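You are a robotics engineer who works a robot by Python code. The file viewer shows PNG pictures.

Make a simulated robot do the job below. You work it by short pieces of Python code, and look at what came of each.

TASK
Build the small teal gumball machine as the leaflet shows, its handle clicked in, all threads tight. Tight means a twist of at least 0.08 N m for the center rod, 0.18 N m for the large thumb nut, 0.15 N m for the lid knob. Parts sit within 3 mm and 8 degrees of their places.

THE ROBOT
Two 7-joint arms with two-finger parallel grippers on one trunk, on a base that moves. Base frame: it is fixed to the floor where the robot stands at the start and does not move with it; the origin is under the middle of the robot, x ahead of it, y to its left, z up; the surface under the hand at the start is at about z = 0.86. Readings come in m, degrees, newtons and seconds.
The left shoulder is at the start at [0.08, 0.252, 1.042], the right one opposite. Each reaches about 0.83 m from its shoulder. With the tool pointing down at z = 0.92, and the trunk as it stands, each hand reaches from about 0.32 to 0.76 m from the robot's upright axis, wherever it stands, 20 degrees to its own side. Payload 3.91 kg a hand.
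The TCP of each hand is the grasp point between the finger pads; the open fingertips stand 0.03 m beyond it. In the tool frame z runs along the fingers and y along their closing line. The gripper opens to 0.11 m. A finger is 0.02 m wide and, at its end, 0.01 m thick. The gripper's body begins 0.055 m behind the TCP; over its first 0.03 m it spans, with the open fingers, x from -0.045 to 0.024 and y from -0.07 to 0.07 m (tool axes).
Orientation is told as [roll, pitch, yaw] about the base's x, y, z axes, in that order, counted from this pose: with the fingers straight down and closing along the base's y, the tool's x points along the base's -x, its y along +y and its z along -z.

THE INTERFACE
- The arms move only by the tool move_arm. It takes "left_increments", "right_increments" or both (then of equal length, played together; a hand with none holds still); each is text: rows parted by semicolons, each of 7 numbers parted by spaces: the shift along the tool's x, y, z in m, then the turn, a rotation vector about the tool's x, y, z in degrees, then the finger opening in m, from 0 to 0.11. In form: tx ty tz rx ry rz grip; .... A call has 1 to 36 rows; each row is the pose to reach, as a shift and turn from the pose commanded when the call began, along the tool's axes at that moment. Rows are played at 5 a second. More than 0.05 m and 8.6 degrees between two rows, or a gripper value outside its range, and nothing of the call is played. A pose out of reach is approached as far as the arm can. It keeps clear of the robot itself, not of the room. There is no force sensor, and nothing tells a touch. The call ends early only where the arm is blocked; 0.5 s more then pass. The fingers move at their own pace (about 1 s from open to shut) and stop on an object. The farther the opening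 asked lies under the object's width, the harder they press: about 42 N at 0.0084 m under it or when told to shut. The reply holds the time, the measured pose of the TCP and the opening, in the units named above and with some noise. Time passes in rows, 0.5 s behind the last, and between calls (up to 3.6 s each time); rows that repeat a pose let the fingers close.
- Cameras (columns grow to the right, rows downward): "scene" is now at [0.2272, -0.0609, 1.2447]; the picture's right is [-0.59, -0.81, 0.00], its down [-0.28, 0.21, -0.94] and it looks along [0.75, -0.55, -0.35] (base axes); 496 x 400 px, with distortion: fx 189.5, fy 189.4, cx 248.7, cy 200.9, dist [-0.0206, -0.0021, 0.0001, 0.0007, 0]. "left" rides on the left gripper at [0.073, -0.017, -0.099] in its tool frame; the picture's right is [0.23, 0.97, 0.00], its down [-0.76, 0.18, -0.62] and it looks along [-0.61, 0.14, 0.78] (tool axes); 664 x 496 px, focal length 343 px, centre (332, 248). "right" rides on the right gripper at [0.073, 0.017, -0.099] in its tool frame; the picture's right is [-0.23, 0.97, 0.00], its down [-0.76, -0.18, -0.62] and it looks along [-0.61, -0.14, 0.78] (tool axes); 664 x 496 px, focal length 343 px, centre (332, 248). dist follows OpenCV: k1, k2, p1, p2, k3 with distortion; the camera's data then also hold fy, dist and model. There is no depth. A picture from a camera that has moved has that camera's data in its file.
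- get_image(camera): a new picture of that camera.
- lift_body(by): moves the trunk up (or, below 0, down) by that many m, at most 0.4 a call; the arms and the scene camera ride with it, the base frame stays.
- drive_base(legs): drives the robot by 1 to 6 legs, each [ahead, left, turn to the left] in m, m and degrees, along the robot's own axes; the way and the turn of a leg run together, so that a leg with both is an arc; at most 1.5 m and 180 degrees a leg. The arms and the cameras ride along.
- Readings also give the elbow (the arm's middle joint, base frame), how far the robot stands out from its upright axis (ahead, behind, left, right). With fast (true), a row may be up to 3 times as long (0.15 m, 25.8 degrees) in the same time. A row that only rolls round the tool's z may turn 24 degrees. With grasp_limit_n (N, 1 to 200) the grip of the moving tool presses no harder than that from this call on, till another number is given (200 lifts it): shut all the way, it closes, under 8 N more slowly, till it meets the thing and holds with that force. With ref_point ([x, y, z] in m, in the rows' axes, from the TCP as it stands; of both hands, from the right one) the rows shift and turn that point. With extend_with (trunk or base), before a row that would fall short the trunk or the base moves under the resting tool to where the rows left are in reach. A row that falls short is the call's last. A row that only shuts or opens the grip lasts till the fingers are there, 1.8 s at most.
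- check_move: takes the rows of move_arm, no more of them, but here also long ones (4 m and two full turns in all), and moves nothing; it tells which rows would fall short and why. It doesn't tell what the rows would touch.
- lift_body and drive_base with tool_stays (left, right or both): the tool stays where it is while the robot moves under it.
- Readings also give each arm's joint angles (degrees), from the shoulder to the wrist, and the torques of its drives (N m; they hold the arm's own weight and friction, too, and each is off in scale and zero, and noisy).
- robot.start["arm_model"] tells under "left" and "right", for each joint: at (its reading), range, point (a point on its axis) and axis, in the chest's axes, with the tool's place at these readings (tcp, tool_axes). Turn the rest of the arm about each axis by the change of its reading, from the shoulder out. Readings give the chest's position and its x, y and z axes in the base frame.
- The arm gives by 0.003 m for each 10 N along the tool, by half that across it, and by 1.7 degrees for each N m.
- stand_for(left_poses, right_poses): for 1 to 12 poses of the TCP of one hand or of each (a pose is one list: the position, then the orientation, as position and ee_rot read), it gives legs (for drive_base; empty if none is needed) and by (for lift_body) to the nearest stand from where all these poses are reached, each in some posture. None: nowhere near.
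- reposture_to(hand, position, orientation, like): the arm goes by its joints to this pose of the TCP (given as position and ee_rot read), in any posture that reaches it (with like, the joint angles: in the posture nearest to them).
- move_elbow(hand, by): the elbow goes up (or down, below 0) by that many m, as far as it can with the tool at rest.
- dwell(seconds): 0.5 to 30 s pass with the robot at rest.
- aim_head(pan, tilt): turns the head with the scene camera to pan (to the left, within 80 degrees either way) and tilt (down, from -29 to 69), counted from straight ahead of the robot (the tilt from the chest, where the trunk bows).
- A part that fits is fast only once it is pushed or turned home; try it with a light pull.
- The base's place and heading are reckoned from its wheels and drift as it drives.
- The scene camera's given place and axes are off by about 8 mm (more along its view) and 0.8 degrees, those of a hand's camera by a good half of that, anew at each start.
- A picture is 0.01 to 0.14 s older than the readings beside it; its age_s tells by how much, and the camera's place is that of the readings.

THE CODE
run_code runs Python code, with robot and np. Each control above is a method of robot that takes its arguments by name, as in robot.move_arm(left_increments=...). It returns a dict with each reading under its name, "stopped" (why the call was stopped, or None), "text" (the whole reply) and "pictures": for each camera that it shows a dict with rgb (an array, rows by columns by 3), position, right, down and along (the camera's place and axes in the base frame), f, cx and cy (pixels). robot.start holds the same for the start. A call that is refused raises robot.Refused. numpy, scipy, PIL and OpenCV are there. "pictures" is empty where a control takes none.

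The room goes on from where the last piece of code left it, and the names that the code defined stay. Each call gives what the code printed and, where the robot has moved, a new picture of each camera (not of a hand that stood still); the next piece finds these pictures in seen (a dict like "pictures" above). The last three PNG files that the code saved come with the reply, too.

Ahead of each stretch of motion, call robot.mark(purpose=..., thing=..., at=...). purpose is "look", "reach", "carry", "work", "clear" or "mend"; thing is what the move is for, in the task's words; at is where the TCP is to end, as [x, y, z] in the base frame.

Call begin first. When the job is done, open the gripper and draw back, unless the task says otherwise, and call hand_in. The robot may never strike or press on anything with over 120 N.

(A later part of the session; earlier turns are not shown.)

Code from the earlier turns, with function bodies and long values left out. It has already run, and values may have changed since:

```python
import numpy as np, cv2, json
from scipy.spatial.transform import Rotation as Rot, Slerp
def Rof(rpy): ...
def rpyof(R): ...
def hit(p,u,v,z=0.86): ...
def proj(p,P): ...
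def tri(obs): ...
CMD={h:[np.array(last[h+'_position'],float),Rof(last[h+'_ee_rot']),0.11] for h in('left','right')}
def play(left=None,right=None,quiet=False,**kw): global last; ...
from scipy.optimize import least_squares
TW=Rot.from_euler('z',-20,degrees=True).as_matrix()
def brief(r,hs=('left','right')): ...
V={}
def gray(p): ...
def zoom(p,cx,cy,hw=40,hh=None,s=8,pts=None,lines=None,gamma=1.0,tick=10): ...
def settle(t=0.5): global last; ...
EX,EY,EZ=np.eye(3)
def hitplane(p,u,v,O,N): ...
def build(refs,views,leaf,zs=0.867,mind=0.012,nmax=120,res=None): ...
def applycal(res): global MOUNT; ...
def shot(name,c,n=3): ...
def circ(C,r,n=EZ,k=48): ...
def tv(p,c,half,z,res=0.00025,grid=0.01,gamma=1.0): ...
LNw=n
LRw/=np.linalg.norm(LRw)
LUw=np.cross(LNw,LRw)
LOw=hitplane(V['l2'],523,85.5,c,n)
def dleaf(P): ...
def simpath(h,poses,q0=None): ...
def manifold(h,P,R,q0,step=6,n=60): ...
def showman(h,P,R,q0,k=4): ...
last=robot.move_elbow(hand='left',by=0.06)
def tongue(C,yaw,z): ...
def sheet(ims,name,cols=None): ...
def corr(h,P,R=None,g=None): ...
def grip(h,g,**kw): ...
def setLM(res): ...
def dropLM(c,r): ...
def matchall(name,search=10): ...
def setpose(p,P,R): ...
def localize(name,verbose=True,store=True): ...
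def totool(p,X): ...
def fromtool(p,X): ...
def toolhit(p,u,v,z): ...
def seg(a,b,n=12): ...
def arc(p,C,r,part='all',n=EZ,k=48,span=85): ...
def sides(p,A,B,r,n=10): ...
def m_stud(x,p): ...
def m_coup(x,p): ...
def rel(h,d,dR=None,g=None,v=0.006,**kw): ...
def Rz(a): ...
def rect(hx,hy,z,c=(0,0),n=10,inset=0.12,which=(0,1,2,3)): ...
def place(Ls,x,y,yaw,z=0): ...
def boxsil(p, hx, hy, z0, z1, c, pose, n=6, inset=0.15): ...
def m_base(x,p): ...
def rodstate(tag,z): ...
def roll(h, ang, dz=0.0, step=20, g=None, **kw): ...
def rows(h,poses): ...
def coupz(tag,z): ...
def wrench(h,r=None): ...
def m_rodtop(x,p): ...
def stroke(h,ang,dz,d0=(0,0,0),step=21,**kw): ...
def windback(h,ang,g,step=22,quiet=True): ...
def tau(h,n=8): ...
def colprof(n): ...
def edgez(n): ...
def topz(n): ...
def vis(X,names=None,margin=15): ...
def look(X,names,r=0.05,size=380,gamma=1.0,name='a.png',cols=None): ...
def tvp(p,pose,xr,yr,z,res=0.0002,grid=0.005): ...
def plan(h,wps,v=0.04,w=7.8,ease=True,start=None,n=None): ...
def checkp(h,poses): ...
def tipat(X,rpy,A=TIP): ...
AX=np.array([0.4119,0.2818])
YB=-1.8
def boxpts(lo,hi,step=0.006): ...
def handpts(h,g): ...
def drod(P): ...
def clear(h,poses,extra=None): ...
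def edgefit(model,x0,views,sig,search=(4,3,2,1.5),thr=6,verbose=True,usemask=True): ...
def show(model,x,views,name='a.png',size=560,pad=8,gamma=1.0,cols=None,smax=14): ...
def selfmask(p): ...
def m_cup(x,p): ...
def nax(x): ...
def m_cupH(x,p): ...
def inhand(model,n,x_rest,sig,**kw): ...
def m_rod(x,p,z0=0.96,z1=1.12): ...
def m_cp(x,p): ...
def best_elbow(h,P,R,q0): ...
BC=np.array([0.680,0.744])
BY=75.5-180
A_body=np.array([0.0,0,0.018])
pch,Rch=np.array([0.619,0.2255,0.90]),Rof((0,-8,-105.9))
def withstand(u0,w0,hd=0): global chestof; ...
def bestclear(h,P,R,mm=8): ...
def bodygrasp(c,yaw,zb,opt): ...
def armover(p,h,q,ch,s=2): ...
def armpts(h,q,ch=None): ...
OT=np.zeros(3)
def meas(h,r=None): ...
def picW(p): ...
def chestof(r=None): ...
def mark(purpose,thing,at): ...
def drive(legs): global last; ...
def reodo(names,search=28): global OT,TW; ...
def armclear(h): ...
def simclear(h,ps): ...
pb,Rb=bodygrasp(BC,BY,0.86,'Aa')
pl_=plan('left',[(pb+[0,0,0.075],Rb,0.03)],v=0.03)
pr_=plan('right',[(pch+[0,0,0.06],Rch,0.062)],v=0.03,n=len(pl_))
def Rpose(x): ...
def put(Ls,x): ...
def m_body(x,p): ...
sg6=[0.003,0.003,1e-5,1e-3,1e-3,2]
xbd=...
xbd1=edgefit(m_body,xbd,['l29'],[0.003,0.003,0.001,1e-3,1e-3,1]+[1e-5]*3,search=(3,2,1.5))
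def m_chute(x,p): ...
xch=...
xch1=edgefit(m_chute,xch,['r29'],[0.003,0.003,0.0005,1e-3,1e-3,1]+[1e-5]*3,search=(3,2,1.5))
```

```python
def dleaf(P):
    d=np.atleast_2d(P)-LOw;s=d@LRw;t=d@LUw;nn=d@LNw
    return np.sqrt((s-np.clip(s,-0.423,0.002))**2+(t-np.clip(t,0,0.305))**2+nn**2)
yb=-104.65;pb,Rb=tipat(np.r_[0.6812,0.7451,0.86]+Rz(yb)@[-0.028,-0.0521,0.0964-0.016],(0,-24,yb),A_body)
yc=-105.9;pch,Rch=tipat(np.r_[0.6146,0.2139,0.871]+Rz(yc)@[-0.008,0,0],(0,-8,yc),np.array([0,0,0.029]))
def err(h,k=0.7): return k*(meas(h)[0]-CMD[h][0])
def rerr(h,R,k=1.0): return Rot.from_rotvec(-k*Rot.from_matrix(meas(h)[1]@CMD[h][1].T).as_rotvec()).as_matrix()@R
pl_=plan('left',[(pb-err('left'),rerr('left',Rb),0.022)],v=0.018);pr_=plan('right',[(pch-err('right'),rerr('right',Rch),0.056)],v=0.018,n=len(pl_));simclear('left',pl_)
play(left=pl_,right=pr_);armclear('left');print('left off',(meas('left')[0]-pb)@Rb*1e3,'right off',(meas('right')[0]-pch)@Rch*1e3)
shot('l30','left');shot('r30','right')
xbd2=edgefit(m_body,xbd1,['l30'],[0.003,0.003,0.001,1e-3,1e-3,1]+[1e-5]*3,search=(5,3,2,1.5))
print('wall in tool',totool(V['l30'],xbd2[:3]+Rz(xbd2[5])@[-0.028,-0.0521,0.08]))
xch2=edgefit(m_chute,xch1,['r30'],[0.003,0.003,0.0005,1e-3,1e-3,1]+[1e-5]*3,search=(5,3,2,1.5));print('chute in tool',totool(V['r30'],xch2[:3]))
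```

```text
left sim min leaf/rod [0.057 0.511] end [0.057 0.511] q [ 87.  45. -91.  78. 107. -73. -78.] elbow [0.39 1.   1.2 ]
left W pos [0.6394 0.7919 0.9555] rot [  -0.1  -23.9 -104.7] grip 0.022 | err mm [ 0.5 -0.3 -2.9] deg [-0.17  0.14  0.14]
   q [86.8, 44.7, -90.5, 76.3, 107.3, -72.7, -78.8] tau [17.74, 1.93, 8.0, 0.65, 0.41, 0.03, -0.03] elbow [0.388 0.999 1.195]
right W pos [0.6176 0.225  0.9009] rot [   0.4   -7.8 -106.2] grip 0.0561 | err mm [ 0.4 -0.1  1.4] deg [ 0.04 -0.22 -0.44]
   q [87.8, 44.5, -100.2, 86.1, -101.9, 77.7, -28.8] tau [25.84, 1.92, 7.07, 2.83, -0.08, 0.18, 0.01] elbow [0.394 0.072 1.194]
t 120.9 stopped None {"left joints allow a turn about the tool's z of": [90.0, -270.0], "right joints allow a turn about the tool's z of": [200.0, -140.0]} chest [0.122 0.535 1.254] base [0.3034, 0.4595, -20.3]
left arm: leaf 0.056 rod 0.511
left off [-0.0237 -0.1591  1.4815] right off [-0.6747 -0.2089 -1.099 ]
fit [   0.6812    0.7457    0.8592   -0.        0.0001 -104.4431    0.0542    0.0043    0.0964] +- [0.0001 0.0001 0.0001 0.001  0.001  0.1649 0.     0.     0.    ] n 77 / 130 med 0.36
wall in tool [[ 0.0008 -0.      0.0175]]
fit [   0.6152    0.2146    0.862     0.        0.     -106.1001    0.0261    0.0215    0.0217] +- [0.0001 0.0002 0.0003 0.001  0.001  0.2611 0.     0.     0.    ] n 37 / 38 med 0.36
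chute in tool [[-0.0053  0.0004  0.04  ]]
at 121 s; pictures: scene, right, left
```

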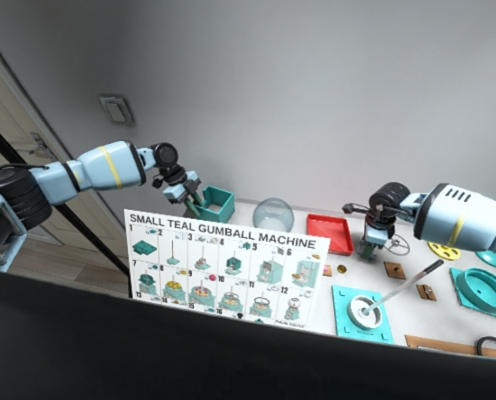

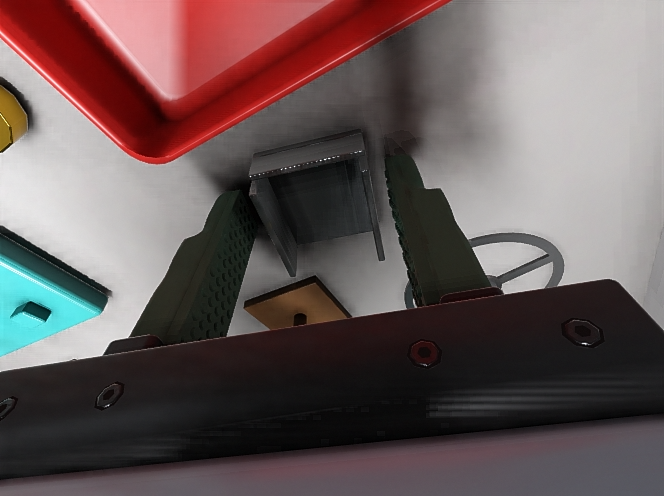

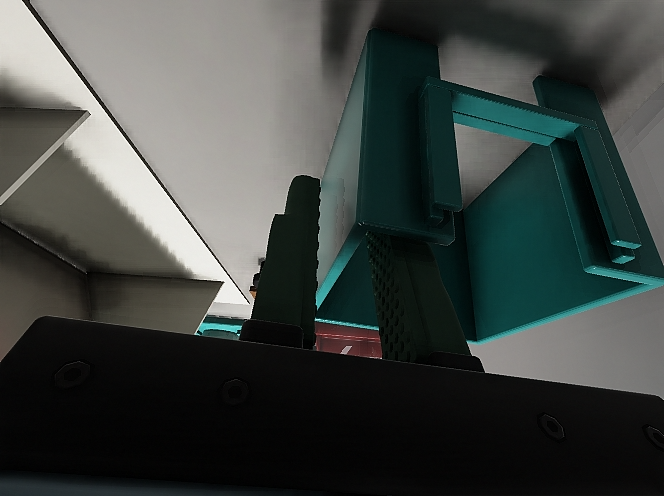

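```python
grip('right',0.0,grasp_limit_n=22,quiet=True);grip('left',0.0,grasp_limit_n=45,quiet=True);print(last['right_grip_width'],last['left_grip_width'])
shot('l31','left');shot('r31','right')
def holdfit(model,n,x,sig,**kw):
    x=edgefit(model,x,[n],sig,**kw);P,R=V[n].get('ttool',V[n]['tool']);return x,(R.T@(x[:3]-P),R.T@Rpose(x))
def predict(H,n_or_pose,rest=()):
    P,R=n_or_pose if isinstance(n_or_pose,tuple) else V[n_or_pose].get('ttool',V[n_or_pose]['tool']);Ro=R@H[1];z=Ro[:,2];ax=np.cross(EZ,z);s=np.linalg.norm(ax);rv=ax/max(s,1e-9)*np.degrees(np.arcsin(min(s,1)))
    Ry=Rot.from_rotvec(rv,degrees=True).as_matrix().T@Ro;return np.r_[P+R@H[0],rv[:2],np.degrees(np.arctan2(Ry[1,0],Ry[0,0])),rest]
sgH=[0.002]*3+[1.5]*3
xbd3,HB=holdfit(m_body,'l31',xbd2,sgH+[1e-5]*3,search=(5,3,2,1.5),thr=3)
xch3,HC=holdfit(m_chute,'r31',xch2,sgH+[1e-5]*3,search=(5,3,2,1.5),thr=3)
dropLM(xch2,0.05);dropLM(xbd2,0.09)
pl_=plan('left',[(CMD['left'][0]+[0,0,0.05],None,None,0.02),(CMD['left'][0]+[-0.02,0,0.325],None,None,0.035)]);pr_=plan('right',[(CMD['right'][0]+[0,0,0.04],None,None,0.015),(CMD['right'][0]+[0,-0.03,0.17],(0,-8,-80),None,0.025)],n=len(pl_));checkp('left',pl_)
mark("carry","body",bodygrasp(AX,YB,0.875,'Aa')[0]);play(left=pl_,right=pr_)
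settle();shot('l32','left');shot('r32','right')
xbd4,HB2=holdfit(m_body,'l32',predict(HB,'l32',xbd3[6:]),sgH+[1e-5]*3,search=(8,5,3,2,1.5),thr=3)
xch4,HC2=holdfit(m_chute,'r32',predict(HC,'r32',xch3[6:]),sgH+[1e-5]*3,search=(8,5,3,2,1.5),thr=3)
for a,b in((HB,HB2),(HC,HC2)):print('slip mm',(b[0]-a[0])*1e3,'deg',Rot.from_matrix(b[1]@a[1].T).as_rotvec(degrees=True))
sheet(show(m_body,xbd4,['l32'],None,800,gamma=0.65)+show(m_chute,xch4,['r32'],None,600,gamma=0.6),'a.png')
```

```text
0.0432 0.0047
fit [   0.6809    0.746     0.8588    0.2781    0.1761 -104.7161    0.0542    0.0043    0.0964] +- [0.0001 0.0002 0.0001 0.0993 0.1743 0.1898 0.     0.     0.    ] n 50 / 130 med 0.18
Traceback (most recent call last):
  File "code78", line 11, in <module>
    xch3,HC=holdfit(m_chute,'r31',xch2,sgH+[1e-5]*3,search=(5,3,2,1.5),thr=3)
            ~~~~~~~^^^^^^^^^^^^^^^^^^^^^^^^^^^^^^^^^^^^^^^^^^^^^^^^^^^^^^^^^^
  File "code78", line 5, in holdfit
    x=edgefit(model,x,[n],sig,**kw);P,R=V[n].get('ttool',V[n]['tool']);return x,(R.T@(x[:3]-P),R.T@Rpose(x))
  File "code59", line 33, in edgefit
    r=f(x);J=np.array([(f(x+sig[j]*1e-3*np.eye(len(x))[j])-r)/1e-3 for j in range(len(x))]).T;e=r[:-len(x)]*0.6
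  File "code59", line 31, in f
    def f(x):return np.r_[((np.vstack([L for Ls in pr(x) for L in Ls])-T)*N).sum(1)[OK]/0.6,(x-x0)/sig]
                            ~~~~~~~~~~~~~~~~~~~~~~~~~~~~~~~~~~~~~~~~~~^~
ValueError: operands could not be broadcast together with shapes (46,2) (38,2)
at 123 s; pictures: scene, right, left
```

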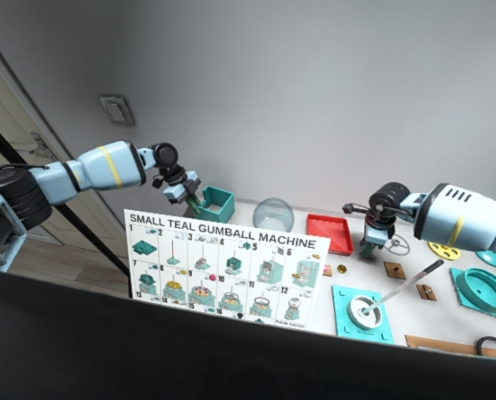

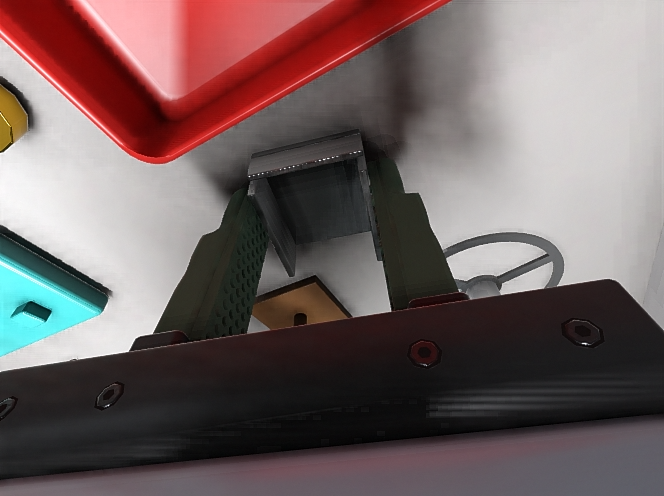

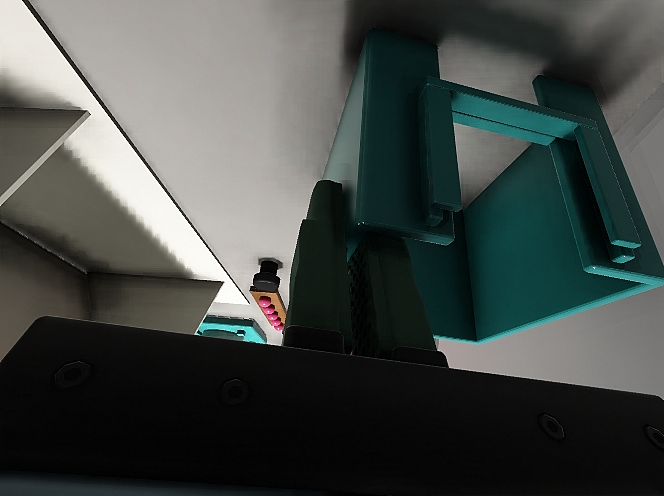

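```python
_edgefit=edgefit;XV=None
def edgefit(model,x0,*a,**kw):
    global XV
    XV=np.array(x0,float)
    try:return _edgefit(model,x0,*a,**kw)
    finally:XV=None
def camin(x,p):
    x=x if XV is None or len(XV)!=len(x) else XV;return Rpose(x).T@(p['position']-x[:3])
def m_body(x,p):
    a,t,H=x[6:9];q=camin(x,p);o=[]
    o+=rect(a,a,H,n=14,inset=0.06,which=(0,2,3))
    if q[2]>H+0.06:o+=rect(a-t,a-t,H,n=14,inset=0.06,which=(0,2,3))
    for s in(-1,1):
        o+=[seg((-a,s*0.036,H),(-a,s*0.051,H),4)]
        if q[0]<-a:o+=[seg((-a,s*0.029,0.0002),(-a,s*0.05,0.0002),8)]
    face=[q[1]>a,q[0]<-a,q[1]<-a,q[0]>a];C=[(a,a),(-a,a),(-a,-a),(a,-a)]
    for i in range(4):
        if face[i] and i!=1:o+=rect(a,a,0.0002,n=10,inset=0.08,which=(i,))
        if face[i]!=face[i-1]:c=np.array(C[i])*(1-0.0004/a);o+=[seg((*c,0.008),(*c,H-0.008),14)]
    return put(o,x)
def m_chuteH(x,p):
    L,W,H=x[6:9]
    return put([seg((-L,-W+0.003,0.0002),(-L,W-0.003,0.0002),12),seg((L,-W+0.006,0.002),(L,W-0.006,0.002),10),(seg((-L+0.0005,-W+0.003,x[9]),(-L+0.0005,W-0.003,x[9]),12),'r'),seg((L,-W+0.002,0.006),(L,-W+0.002,H-0.003),6),seg((L,W-0.002,0.006),(L,W-0.002,H-0.003),6),seg((-L,-W,0.002),(-L,-W,0.009),4),seg((-L,W,0.002),(-L,W,0.009),4)],x)
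xch1h=edgefit(m_chuteH,np.r_[xch1,0.012],['r29'],[1e-4]*3+[0.01]*3+[1e-5]*3+[0.003],search=(4,3,2),thr=3)
xbd3,HB=holdfit(m_body,'l31',xbd2,sgH+[1e-5]*3,search=(5,3,2,1.5),thr=3)
xch3,HC=holdfit(m_chuteH,'r31',np.r_[xch2,xch1h[9]],[0.002]*3+[0.5,0.5,1]+[1e-5]*4,search=(5,3,2,1.5),thr=3,usemask=False)
dropLM(xch2,0.05);dropLM(xbd2,0.09)
pl_=plan('left',[(CMD['left'][0]+[0,0,0.05],None,None,0.02),(CMD['left'][0]+[-0.02,0,0.325],None,None,0.035)]);pr_=plan('right',[(CMD['right'][0]+[0,0,0.04],None,None,0.015),(CMD['right'][0]+[0,-0.03,0.17],(0,-8,-80),None,0.025)],n=len(pl_));checkp('left',pl_)
mark("carry","body",bodygrasp(AX,YB,0.875,'Aa')[0]);play(left=pl_,right=pr_)
settle();shot('l32','left');shot('r32','right')
xbd4,HB2=holdfit(m_body,'l32',predict(HB,'l32',xbd3[6:]),sgH+[1e-5]*3,search=(8,5,3,2,1.5),thr=3)
xch4,HC2=holdfit(m_chuteH,'r32',predict(HC,'r32',xch3[6:]),[0.002]*3+[0.5,0.5,1]+[1e-5]*4,search=(5,3,2,1.5),thr=3,usemask=False)
for a,b in((HB,HB2),(HC,HC2)):print('slip mm',(b[0]-a[0])*1e3,'deg',Rot.from_matrix(b[1]@a[1].T).as_rotvec(degrees=True))
sheet(show(m_body,xbd4,['l32'],None,800,gamma=0.65)+show(m_chuteH,xch4,['r32'],None,600,gamma=0.6),'a.png')
```

```text
fit [   0.6147    0.2138    0.86      0.0002    0.0003 -106.0287    0.0261    0.0215    0.0217    0.016 ] +- [0.0001 0.0001 0.0001 0.01   0.01   0.01   0.     0.     0.     0.0003] n 49 / 54 med 0.29
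fit [   0.6809    0.7466    0.8582    1.8842    1.8285 -104.483     0.0542    0.0043    0.0964] +- [0.0001 0.0001 0.0001 0.0959 0.1382 0.1689 0.     0.     0.    ] n 42 / 104 med 0.14
fit [   0.6149    0.2146    0.8618   -0.3428    0.1993 -105.9351    0.0261    0.0215    0.0217    0.016 ] +- [0.0002 0.0002 0.0004 0.2844 0.3899 0.1802 0.     0.     0.     0.    ] n 38 / 54 med 0.13
left 12 rows: every row is in reach
left W pos [0.621  0.7916 1.281 ] rot [  -0.4  -23.8 -104.6] grip 0.0047 | err mm [ 2.1 -0.6 -2.4] deg [-0.    0.38  0.12]
   q [116.3, 43.2, -81.0, 73.9, 120.1, -104.3, -64.3] tau [18.96, -1.67, 8.45, -0.19, 0.56, 0.41, -0.04] elbow [0.385 0.99  1.331]
right W pos [0.617  0.1957 1.0701] rot [ -0.   -7.8 -80.3] grip 0.0432 | err mm [-0.2  0.6  0.6] deg [ 0.2   0.03 -0.28]
   q [104.2, 53.0, -95.1, 95.5, -94.0, 92.5, -57.2] tau [24.6, -1.82, 7.73, 1.78, -0.08, 0.18, -0.09] elbow [0.367 0.035 1.267]
t 125.6 stopped None {"left joints allow a turn about the tool's z of": [110.0, -260.0], "right joints allow a turn about the tool's z of": [230.0, -110.0]} chest [0.122 0.535 1.254] base [0.3034, 0.4595, -20.3]
fit [   0.6619    0.7453    1.1837    1.7279    3.4387 -106.5387    0.0542    0.0043    0.0964] +- [0.0002 0.0001 0.0002 0.0916 0.1807 0.1541 0.     0.     0.    ] n 41 / 104 med 0.23
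fit [  0.6188   0.1844   1.0298  -0.9317   0.5516 -81.0726   0.0261   0.0215   0.0217   0.016 ] +- [0.0001 0.0003 0.0004 0.2783 0.4152 0.2168 0.     0.     0.     0.    ] n 41 / 54 med 0.36
slip mm [-1.0517 -0.0826  0.1755] deg [ 2.0827 -0.6657  1.3124]
slip mm [-0.4655 -0.482   0.9328] deg [ 0.4157 -0.452   0.8479]
at 126 s; pictures: scene, right, left, a.png
```

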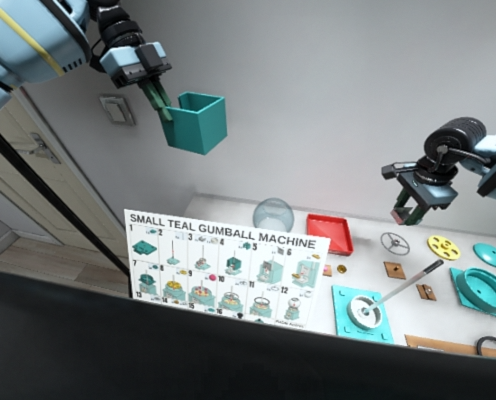

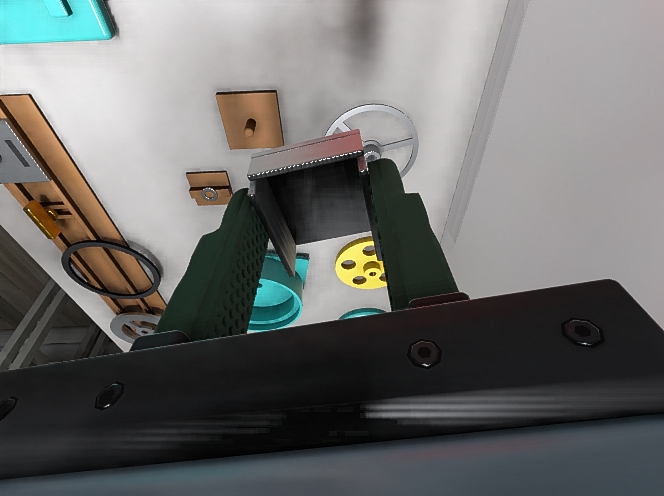

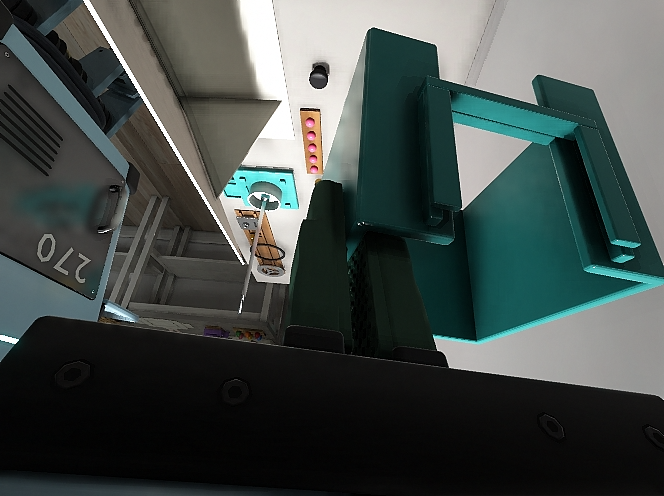

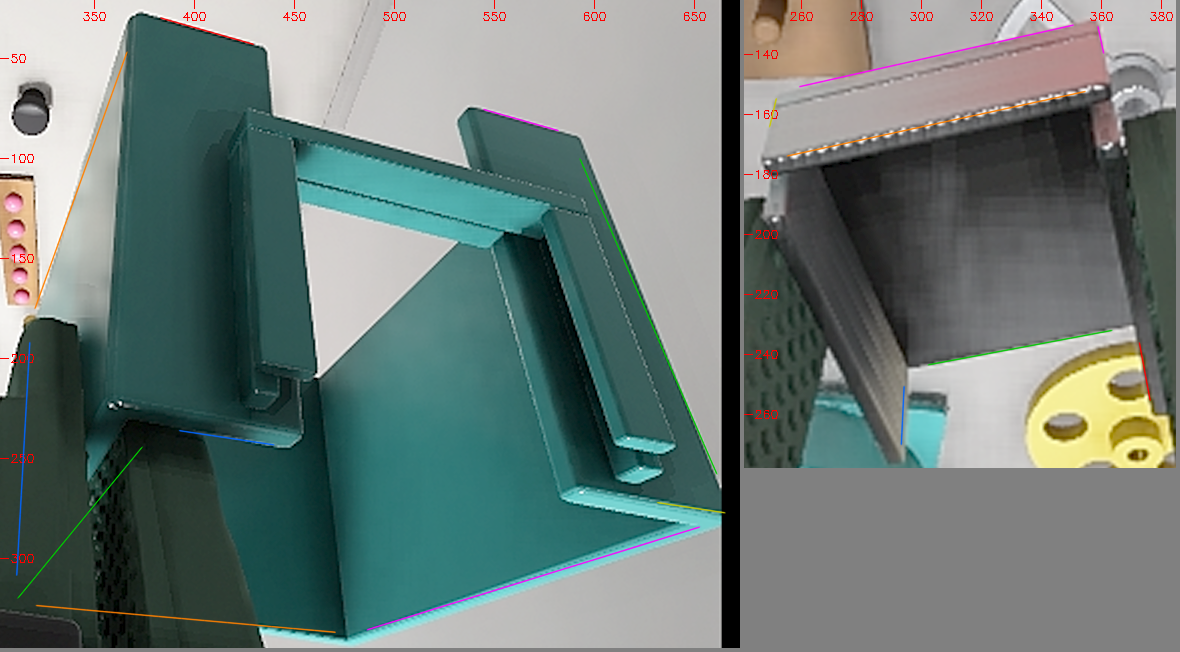

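```python
def lk(a,b,pts,win=15):
    f=lambda p:cv2.normalize(np.log(gray(p).astype(np.float32)+12),None,0,255,cv2.NORM_MINMAX).astype(np.uint8)
    def hp(p):
        L=np.log(gray(p).astype(np.float32)+12);return np.clip(128+150*(L-cv2.GaussianBlur(L,(0,0),4)),0,255).astype(np.uint8)
    q,st,_=cv2.calcOpticalFlowPyrLK(hp(V[a]),hp(V[b]),np.array(pts,np.float32)[:,None],None,winSize=(win,win),maxLevel=1);return q[:,0]-pts
BPTS=np.array([(372,29),(436,45),(537,76),(591,90),(453,245),(585,271),(476,340),(640,245),(549,145)],float)
print(lk('l31','l32',BPTS).round(1).T);print(lk('l30','l31',BPTS).round(1).T)
CPTS=np.array([(250,177),(361,153),(359,130),(292,274),(296,244)],float);print(lk('r31','r32',CPTS,11).round(1).T)
mark("carry","chute",[0.33,0.284,0.915])
drive([[-0.117,-0.295,0]]);shot('l33','left');shot('r33','right');reodo(['l33','r33']);brief(last)
```

```text
[[-1.1 -0.6 -0.2  1.3  0.  -0.2 -0.3 -0.2 -0.5]
 [ 1.9  0.7 -0.2  4.  -0.2 -0.5 -0.4 -0.5 -0.3]]
[[-0.7 -0.5 -0.3 -0.1 -0.8 -0.1 -0.2 -0.3 -0.3]
 [-0.4 -0.5 -0.6 -0.7 -0.4 -0.5 -0.1 -0.5 -0.5]]
[[-1.7  7.8 -7.6  7.   1. ]
 [ 8.2 -7.4 15.9 10.   3.6]]
hest axes: [[0.9275, -0.3347, -0.1663], [0.3395, 0.9406, 0.0003], [0.1564, -0.0567, 0.9861]]
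head pan, tilt: [9.9, 44.9]
l33 8; r33 4; odo fix [ 0.001  -0.0005 -0.4937] med 3.38 in 3 / 12
l33 n 5 in 2 med 1.08 true tcp [0.5099 0.4954 1.2799] -read mm [-0.1 -0.2  0.4] deg [-0.06  0.03  0.02] sd [0.7 0.7 0.7]
r33 n 4 in 1 med 1.49 true tcp [ 0.5048 -0.0993  1.0691] -read mm [ 0.7  0.3 -0. ] deg [ 0.02 -0.07 -0.06] sd [0.5 0.5 0.7]
left W pos [0.51   0.4956 1.2795] rot [  -0.4  -23.8 -104.8] grip 0.0047 | err mm [ 2.  -0.8 -2.6] deg [-0.15  0.23  0.1 ]
   q [116.3, 43.2, -81.0, 73.9, 120.0, -104.2, -64.4] tau [18.88, -2.07, 8.38, -0.5, 0.56, 0.34, 0.0] elbow [0.279 0.694 1.33 ]
right W pos [ 0.5041 -0.0996  1.0691] rot [  0.2  -7.9 -80.7] grip 0.0 | err mm [-0.   0.4  0.3] deg [ 0.21 -0.07 -0.37]
   q [104.0, 53.0, -95.1, 95.5, -94.2, 92.3, -57.2] tau [23.77, -0.39, 7.33, 1.62, -0.07, 0.05, -0.01] elbow [ 0.253 -0.264  1.268]
t 130.2 stopped None {} chest [0.007 0.24  1.255] base [0.0954, 0.2139, -19.7]
at 130 s; pictures: scene, right, left
```

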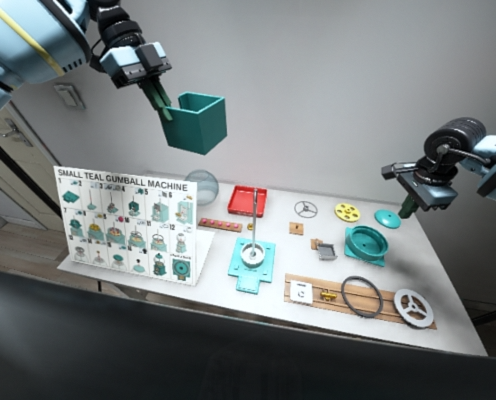

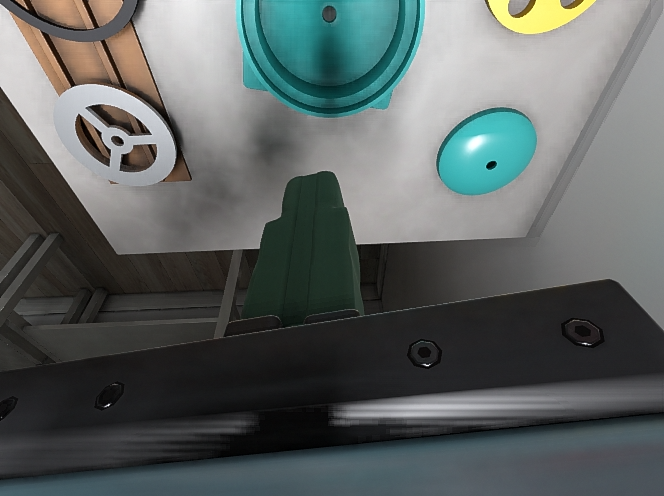

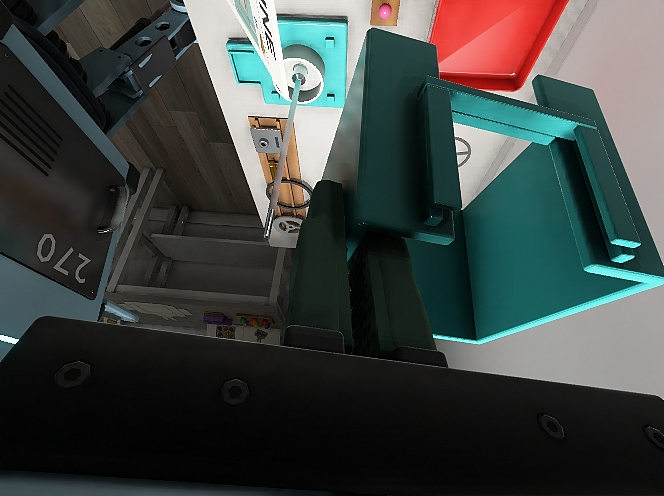

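```python
s2=shot('s2','scene',8);print(hit(s2,326,252,0.87))
sheet([zoom(s2,322,245,36,30,12),zoom(V['s0'],322,245,36,30,12)],'a.png')
sheet([zoom(V[n],308,205,80,85,5,gamma=0.6) for n in('r31','r32')],'b.png')
```

```text
[0.4882 0.0599 0.87  ]
at 130 s; pictures: a.png, b.png
```

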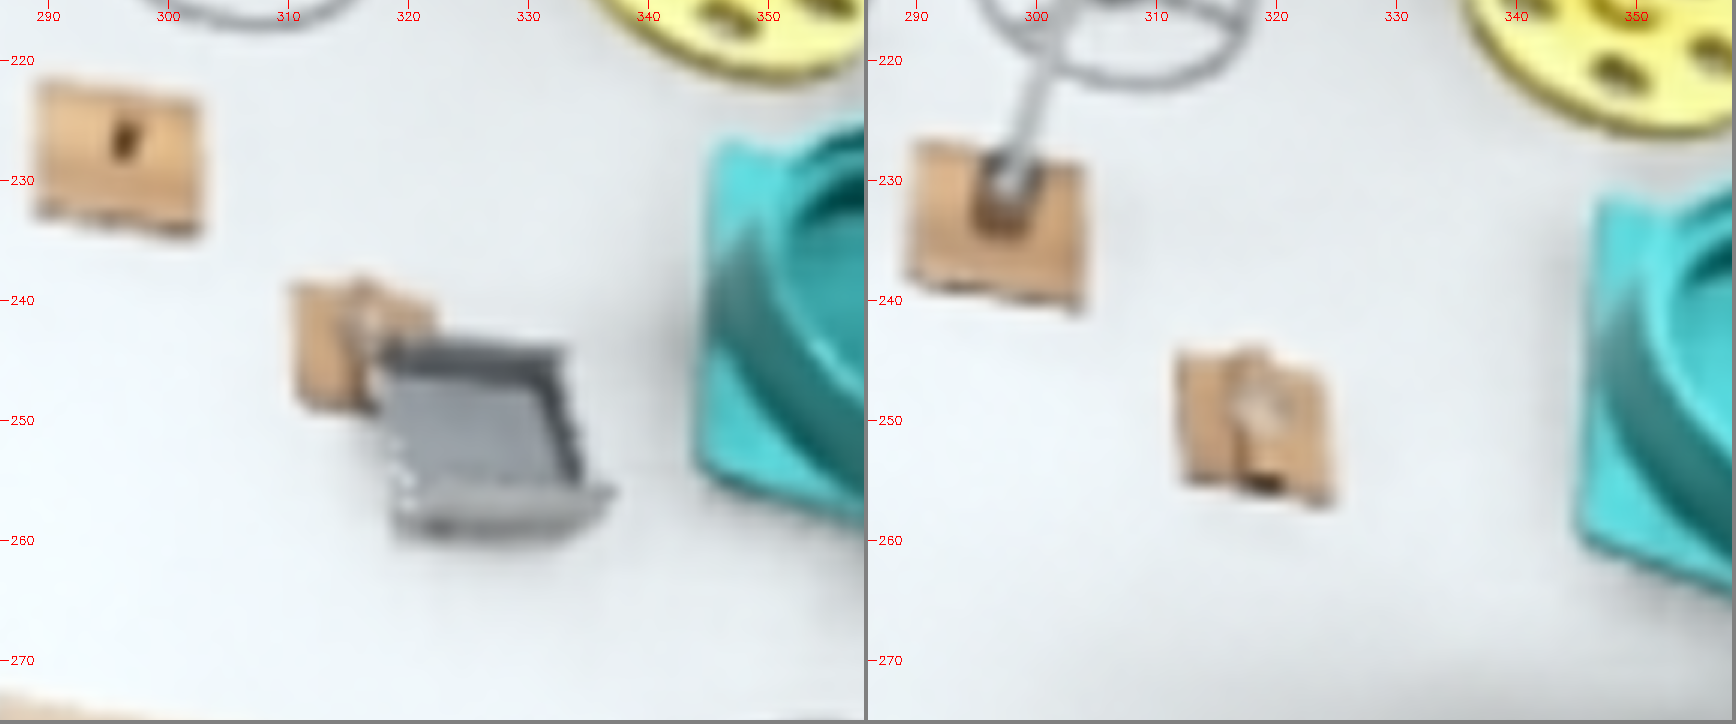

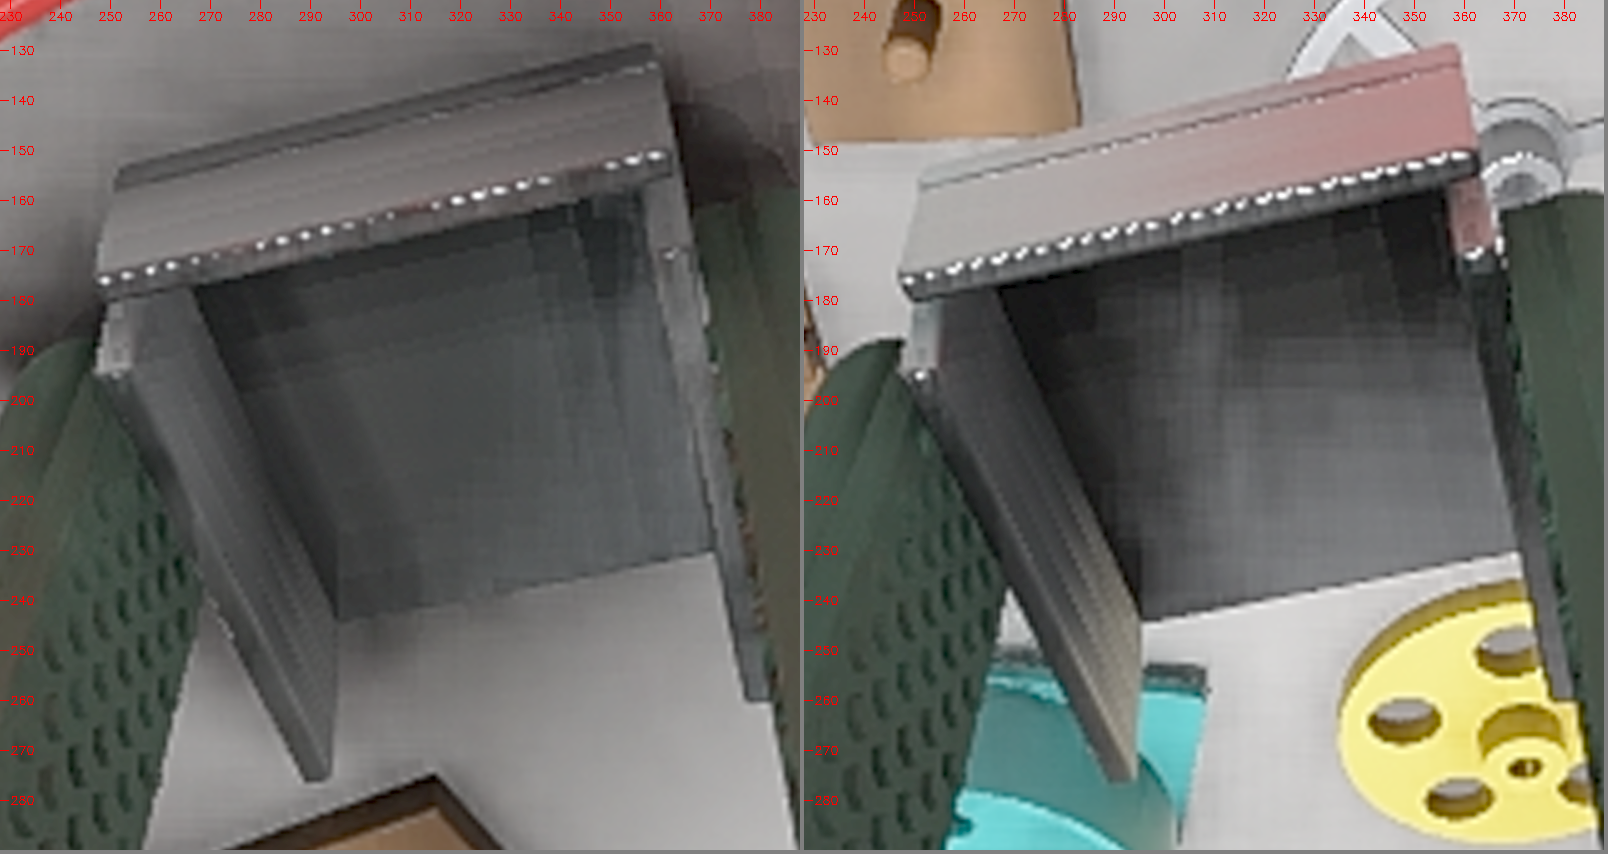

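```python
mark("mend","chute",[0.48,0.045,0.9])
ps=plan('right',[((0.485,0.035,1.02),(0,-3,0),0.065)],v=0.03);checkp('right',ps);clear('right',ps);play(right=ps)
settle();shot('r34','right');reodo(['r34','l33'],search=20)
sheet([zoom(V['r34'],345,130,110,100,4,gamma=0.7,tick=20)],'a.png')
```

```text
right 12 rows: every row is in reach
right clearances {}
right W pos [0.4846 0.0331 1.0225] rot [ 0.3 -3.  -0.4] grip 0.0648 | err mm [-0.4 -1.9  2.5] deg [ 0.3  -0.   -0.36]
   q [98.4, 42.4, -95.4, 101.7, -94.6, 82.4, -120.1] tau [23.91, -0.07, 7.84, 2.34, 0.08, -0.17, -0.08] elbow [ 0.294 -0.222  1.243]
t 133.0 stopped None {"right joints allow a turn about the tool's z of": [290.0, -50.0]} chest [0.007 0.241 1.255] base [0.0954, 0.2139, -19.7]
r34 31; l33 8; odo fix [-0.002  -0.0002  0.3421] med 0.77 in 25 / 39
r34 n 30 in 22 med 0.64 true tcp [0.4846 0.0326 1.0227] -read mm [-0.3  0.1  0.2] deg [ 0.   -0.02 -0.01] sd [0.4 0.4 0.5]
l33 n 5 in 3 med 0.82 true tcp [0.5075 0.4954 1.2798] -read mm [-0.  -0.1  0.3] deg [-0.04  0.    0.01] sd [0.7 0.7 0.7]
at 133 s; pictures: scene, right, a.png
```

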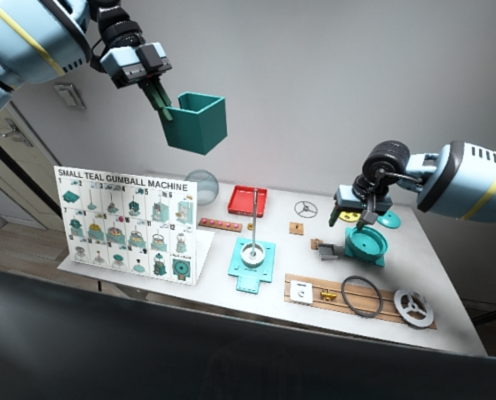

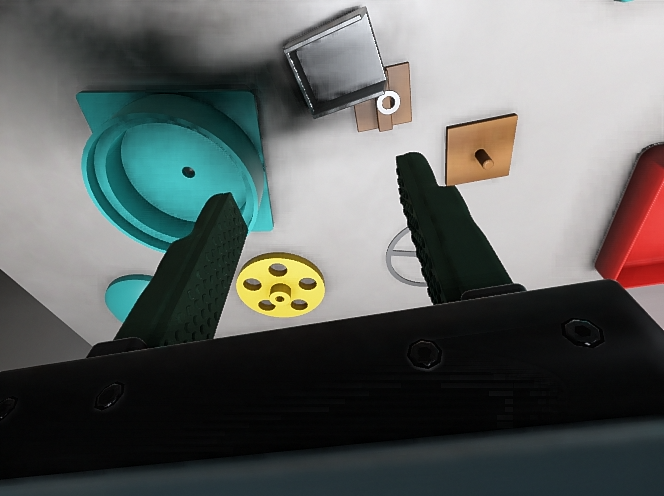

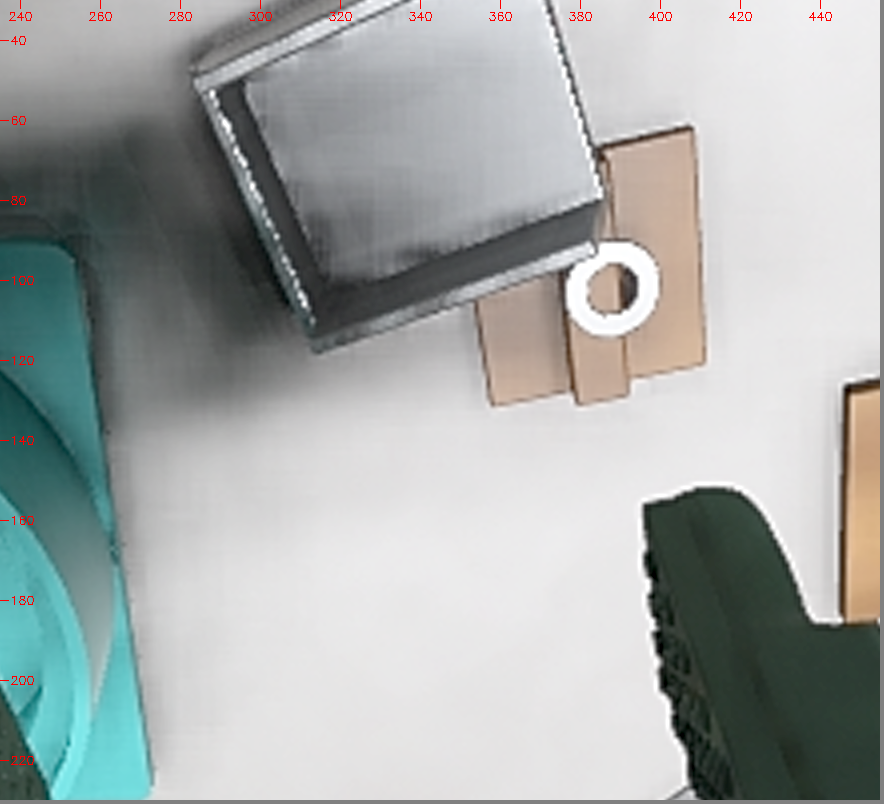

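```python
def m_chuteT(x,p):
    L,W,H=x[6:9];t=0.0022
    return put([seg((-L+0.003,-W,H),(L-0.003,-W,H),12),seg((-L+0.003,-W+t,H),(L-0.003,-W+t,H),12),seg((-L+0.003,W,H),(L-0.003,W,H),12),seg((-L+0.003,W-t,H),(L-0.003,W-t,H),12),seg((L,-W+0.004,t),(L,W-0.004,t),12),seg((-L,-W+0.003,0.016),(-L,W-0.003,0.016),10),seg((-L+t,-W+0.004,t),(-L+t,W-0.004,t),10),seg((-L+0.004,-W+t,t),(L-0.003,-W+t,t),10)],x)
# chute frame: +x to the open end (+w here), -y wall is the far one (+u)
Lc,Wc,Hc=0.0261,0.0215,0.0217
obj=np.array([(-Lc+0.002,Wc,Hc),(-Lc+0.002,-Wc,Hc),(Lc,-Wc,Hc),(Lc,-Wc+0.002,0.002),(Lc,Wc-0.002,0.002),(-Lc+0.002,-Wc+0.002,0.002),(-Lc+0.002,Wc-0.002,0.002)])
uv=np.array([(283,49),(314,118),(384,93.5),(385.5,79),(365,7),(318,100),(296,50)])
def f(x):
    R=Rpose(x);P=obj@R.T+x[:3];low=(np.array([(a*Lc,b*Wc,0) for a in(-1,1) for b in(-1,1)])@R.T+x[:3])[:,2].min()
    return np.r_[(proj(V['r34'],P)-uv).ravel(),(low-0.86)/0.001]
x=least_squares(f,[0.475,0.04,0.866,0,0,80],loss='soft_l1').x;print(x,f(x).round(1))
xt=edgefit(m_chuteT,np.r_[x,Lc,Wc,Hc],['r34'],[0.002,0.002,0.001,3,3,2]+[1e-5]*3,search=(2,1.5,1))
R=Rpose(xt);print((np.array([(a*Lc,b*Wc,0) for a in(-1,1) for b in(-1,1)])@R.T+xt[:3]))
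print('washer',hit(V['r34'],388,102,0.8735),tri([(V['r34'],388,102),(V['s2'],316.5,241.7)])[0],'before',tri([(V['r3'],230,20.5),(V['r32'],209.5,193.5),(V['l2'],65,211)]))
sheet(show(m_chuteT,xt,['r34'],None,800,gamma=0.7,pad=20)+[zoom(V['r32'],208,190,30,30,10)],'a.png')
```

```text
[ 0.469   0.0508  0.8666 14.6105  0.9479 99.8722] [-1.1  1.3 -1.6 -0.6  0.3 -0.4  1.5 -0.9  2.2  3.5  0.5  2.6 -2.6 -5.9 -0.6]
fit [ 0.4695  0.0505  0.867  11.178  -0.8103 99.4925  0.0261  0.0215  0.0217] +- [0.0002 0.0001 0.0006 0.7863 0.434  0.2486 0.     0.     0.    ] n 72 / 90 med 0.28
[[0.4951 0.0287 0.8631]
 [0.4527 0.0218 0.8611]
 [0.4864 0.0792 0.8729]
 [0.444  0.0723 0.871 ]]
washer [0.4996 0.0775 0.8735] [0.5074 0.0844 0.878 ] before (array([0.5005, 0.0748, 0.8719]), [array([0.1, 0.4]), array([-0.2, -0.1]), array([-0.1, -0.1])])
at 133 s; pictures: a.png
```

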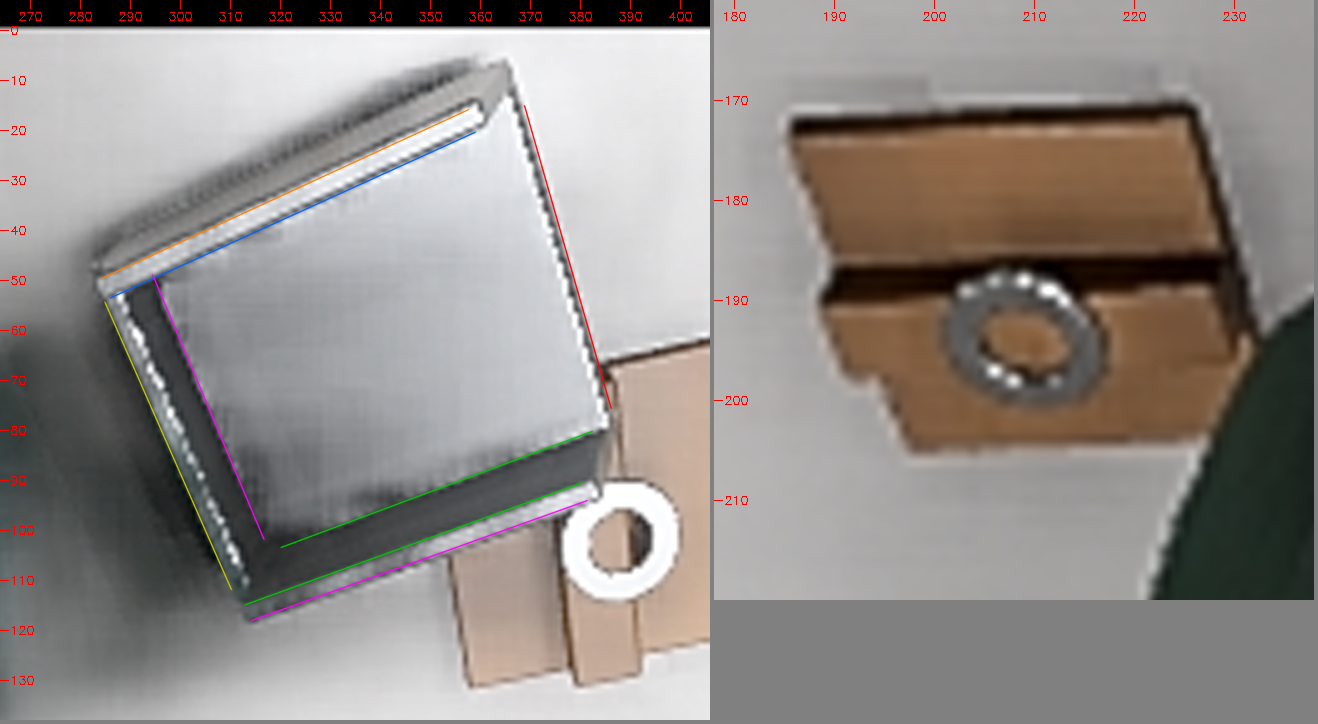

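```python
print('hole',tri([(V['r34'],188.5,172),(V['pr'],299,163.7),(V['r33'],329,14),(V['r3'],90,85.3)]))
def m_hop(x,p):
    Ro,Ri,Rl,zt,zl,zf,a,rh=x[6:14];R=Rpose(x);n=R[:,2];c=lambda z:x[:3]+n*z;q=camin(x,p)
    el=np.degrees(np.arctan2(q[2]-zt,np.hypot(q[0],q[1])))
    o=[arc(p,c(zt),Ro,n=n,k=60),arc(p,c(zt),Ri,n=n,k=60),arc(p,c(zl),Rl,'far',n=n,span=70,k=60),arc(p,c(zf),Rl,'far',n=n,span=60,k=60),arc(p,c(zf),Ro,'near',n=n,span=50,k=60)]
    if el>38:o+=[arc(p,c(zf),rh,n=n,k=16)]
    face=[q[1]>a,q[0]<-a,q[1]<-a,q[0]>a]
    return o+put(sum([rect(a,a,zf,n=10,inset=0.05,which=(i,)) for i in range(4) if face[i]],[]),x)
xh0=[0.5205,-0.0765,0.86,0,0,-13,0.0585,0.055,0.049,0.043,0.035,0.008,0.058,0.005]
xhp=edgefit(m_hop,xh0,['r34','pr','r3','r33','r32','r21','r2'],[0.002,0.002,1e-5,1e-3,1e-3,2]+[0.003]*8,search=(4,3,2,1.5,1))
show(m_hop,xhp,['r34','r21'],size=800);
```

```text
hole (array([ 0.5174, -0.0771,  0.8716]), [array([3.7, 0.1]), array([-0.8, -0.1]), array([-0.7,  0.6]), array([-1.8, -0.2])])
fit [  0.5176  -0.0757   0.86    -0.      -0.     -13.5759   0.0567   0.056    0.0491   0.0443   0.0345   0.0105   0.0584   0.0049] +- [0.     0.     0.     0.001  0.001  0.1138 0.0001 0.0001 0.0001 0.0001 0.0001 0.0001 0.0001 0.0001] n 721 / 1414 med 0.32
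at 133 s; pictures: a.png
```

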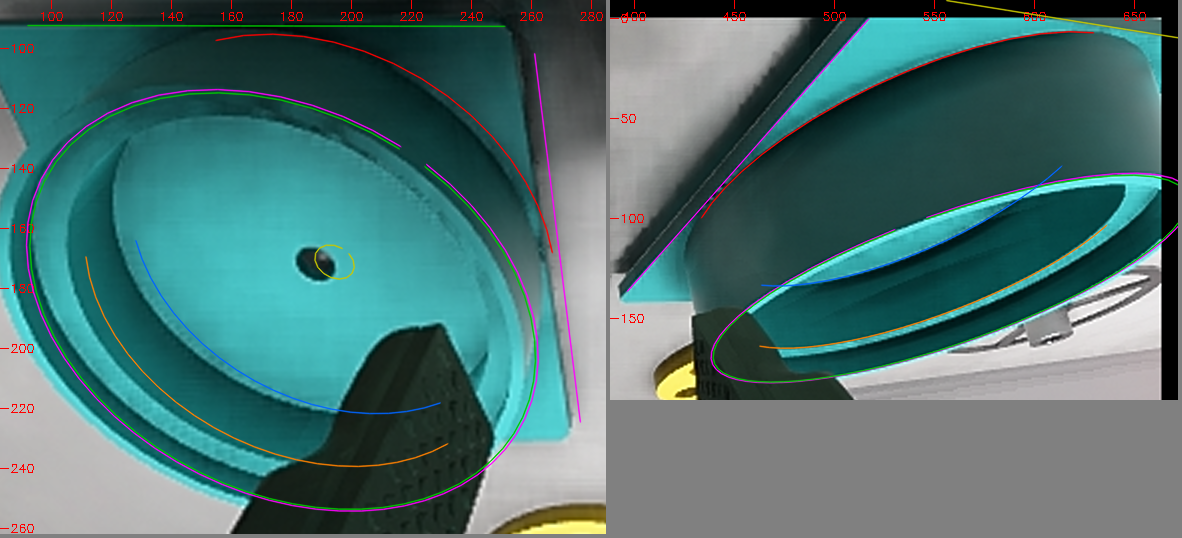

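```python
def dcyl(c,r,z1):
    return lambda P:np.hypot(np.maximum(np.linalg.norm(P[:,:2]-np.array(c),axis=1)-r,0),np.maximum(P[:,2]-z1,0))
OBS={'hopper':dcyl((0.5175,-0.079),0.06,0.905),'washer':dcyl((0.501,0.078),0.009,0.874)}
Rrel=Rof((0,27,180));Alow=np.array([-0.0095,0,0.029])
xt[2]=0.8662;Rc_=Rpose(xt);pch,Rch=tipat(xt[:3]+Rc_@[-0.004,0,0.0052],Rc_@Rrel,Alow);print(pch,rpyof(Rch))
ps=plan('right',[(pch-0.055*Rch[:,2]+[0,0,0.01],Rch,0.058)],v=0.03);clear('right',ps+[(pch,Rch,0.056)],OBS)
Rb_=Rz(YB);ppl,Rpl=tipat(np.r_[AX,0.875]+Rb_@[-0.0695-0.004,0,0.0052],Rb_@Rrel,Alow);print(ppl,rpyof(Rpl))
ps2=plan('right',[(pch+[0,0,0.07],None,None),((0.33,0.17,0.99),(0,30,-150),None),(ppl+[0,0,0.04],Rpl,None),(ppl,Rpl,None)],start=(pch,Rch,0.043));clear('right',ps2,OBS);checkp('right',ps+ps2)
mark("mend","chute",pch);play(right=ps);settle();shot('r35','right');localize('r35')
xt2=edgefit(m_chuteT,xt,['r35','r34'],[0.002,0.002,0.001,3,3,2]+[1e-5]*3,search=(4,3,2,1.5,1));show(m_chuteT,xt2,['r35'],size=700,gamma=0.7,pad=25);
```

```text
[0.4705 0.0353 0.8992] [  3.3275  37.8521 -78.7149]
right clearances {'table-finger': (0.0077, 13), 'hopper-finger': (0.0338, 13), 'washer-finger': (0.0086, 13), 'hopper-body': (0.0098, 13)}
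[0.3337 0.2843 0.9104] [  0.   27.  178.2]
right clearances {'table-finger': (0.0191, 16), 'washer-finger': (0.0242, 0), 'hopper-body': (0.0295, 0), 'rod-cam': (0.0231, 16)}
right 30 rows: every row is in reach
right W pos [0.4729 0.0016 0.9538] rot [  3.5  37.8 -78.8] grip 0.0578 | err mm [-1.  -0.   1.2] deg [-0.02 -0.14 -0.23]
   q [79.5, 55.9, -87.0, 91.7, -64.7, 60.2, -77.0] tau [22.95, 3.35, 7.34, 3.57, 0.45, -0.18, -0.03] elbow [ 0.227 -0.275  1.182]
t 136.6 stopped None {"right joints allow a turn about the tool's z of": [280.0, -100.0]} chest [0.006 0.237 1.255] base [0.0955, 0.2139, -19.7]
r35 n 6 in 4 med 0.75 true tcp [0.4731 0.0003 0.9534] -read mm [ 0.2 -1.5 -0.4] deg [-0.09 -0.01 -0.01] sd [0.4 0.4 0.5]
fit [ 0.4703  0.0505  0.8663  9.4276 -2.4286 99.6538  0.0261  0.0215  0.0217] +- [0.0001 0.0001 0.0002 0.388  0.3249 0.143  0.     0.     0.    ] n 158 / 180 med 0.26
at 137 s; pictures: scene, right, a.png
```

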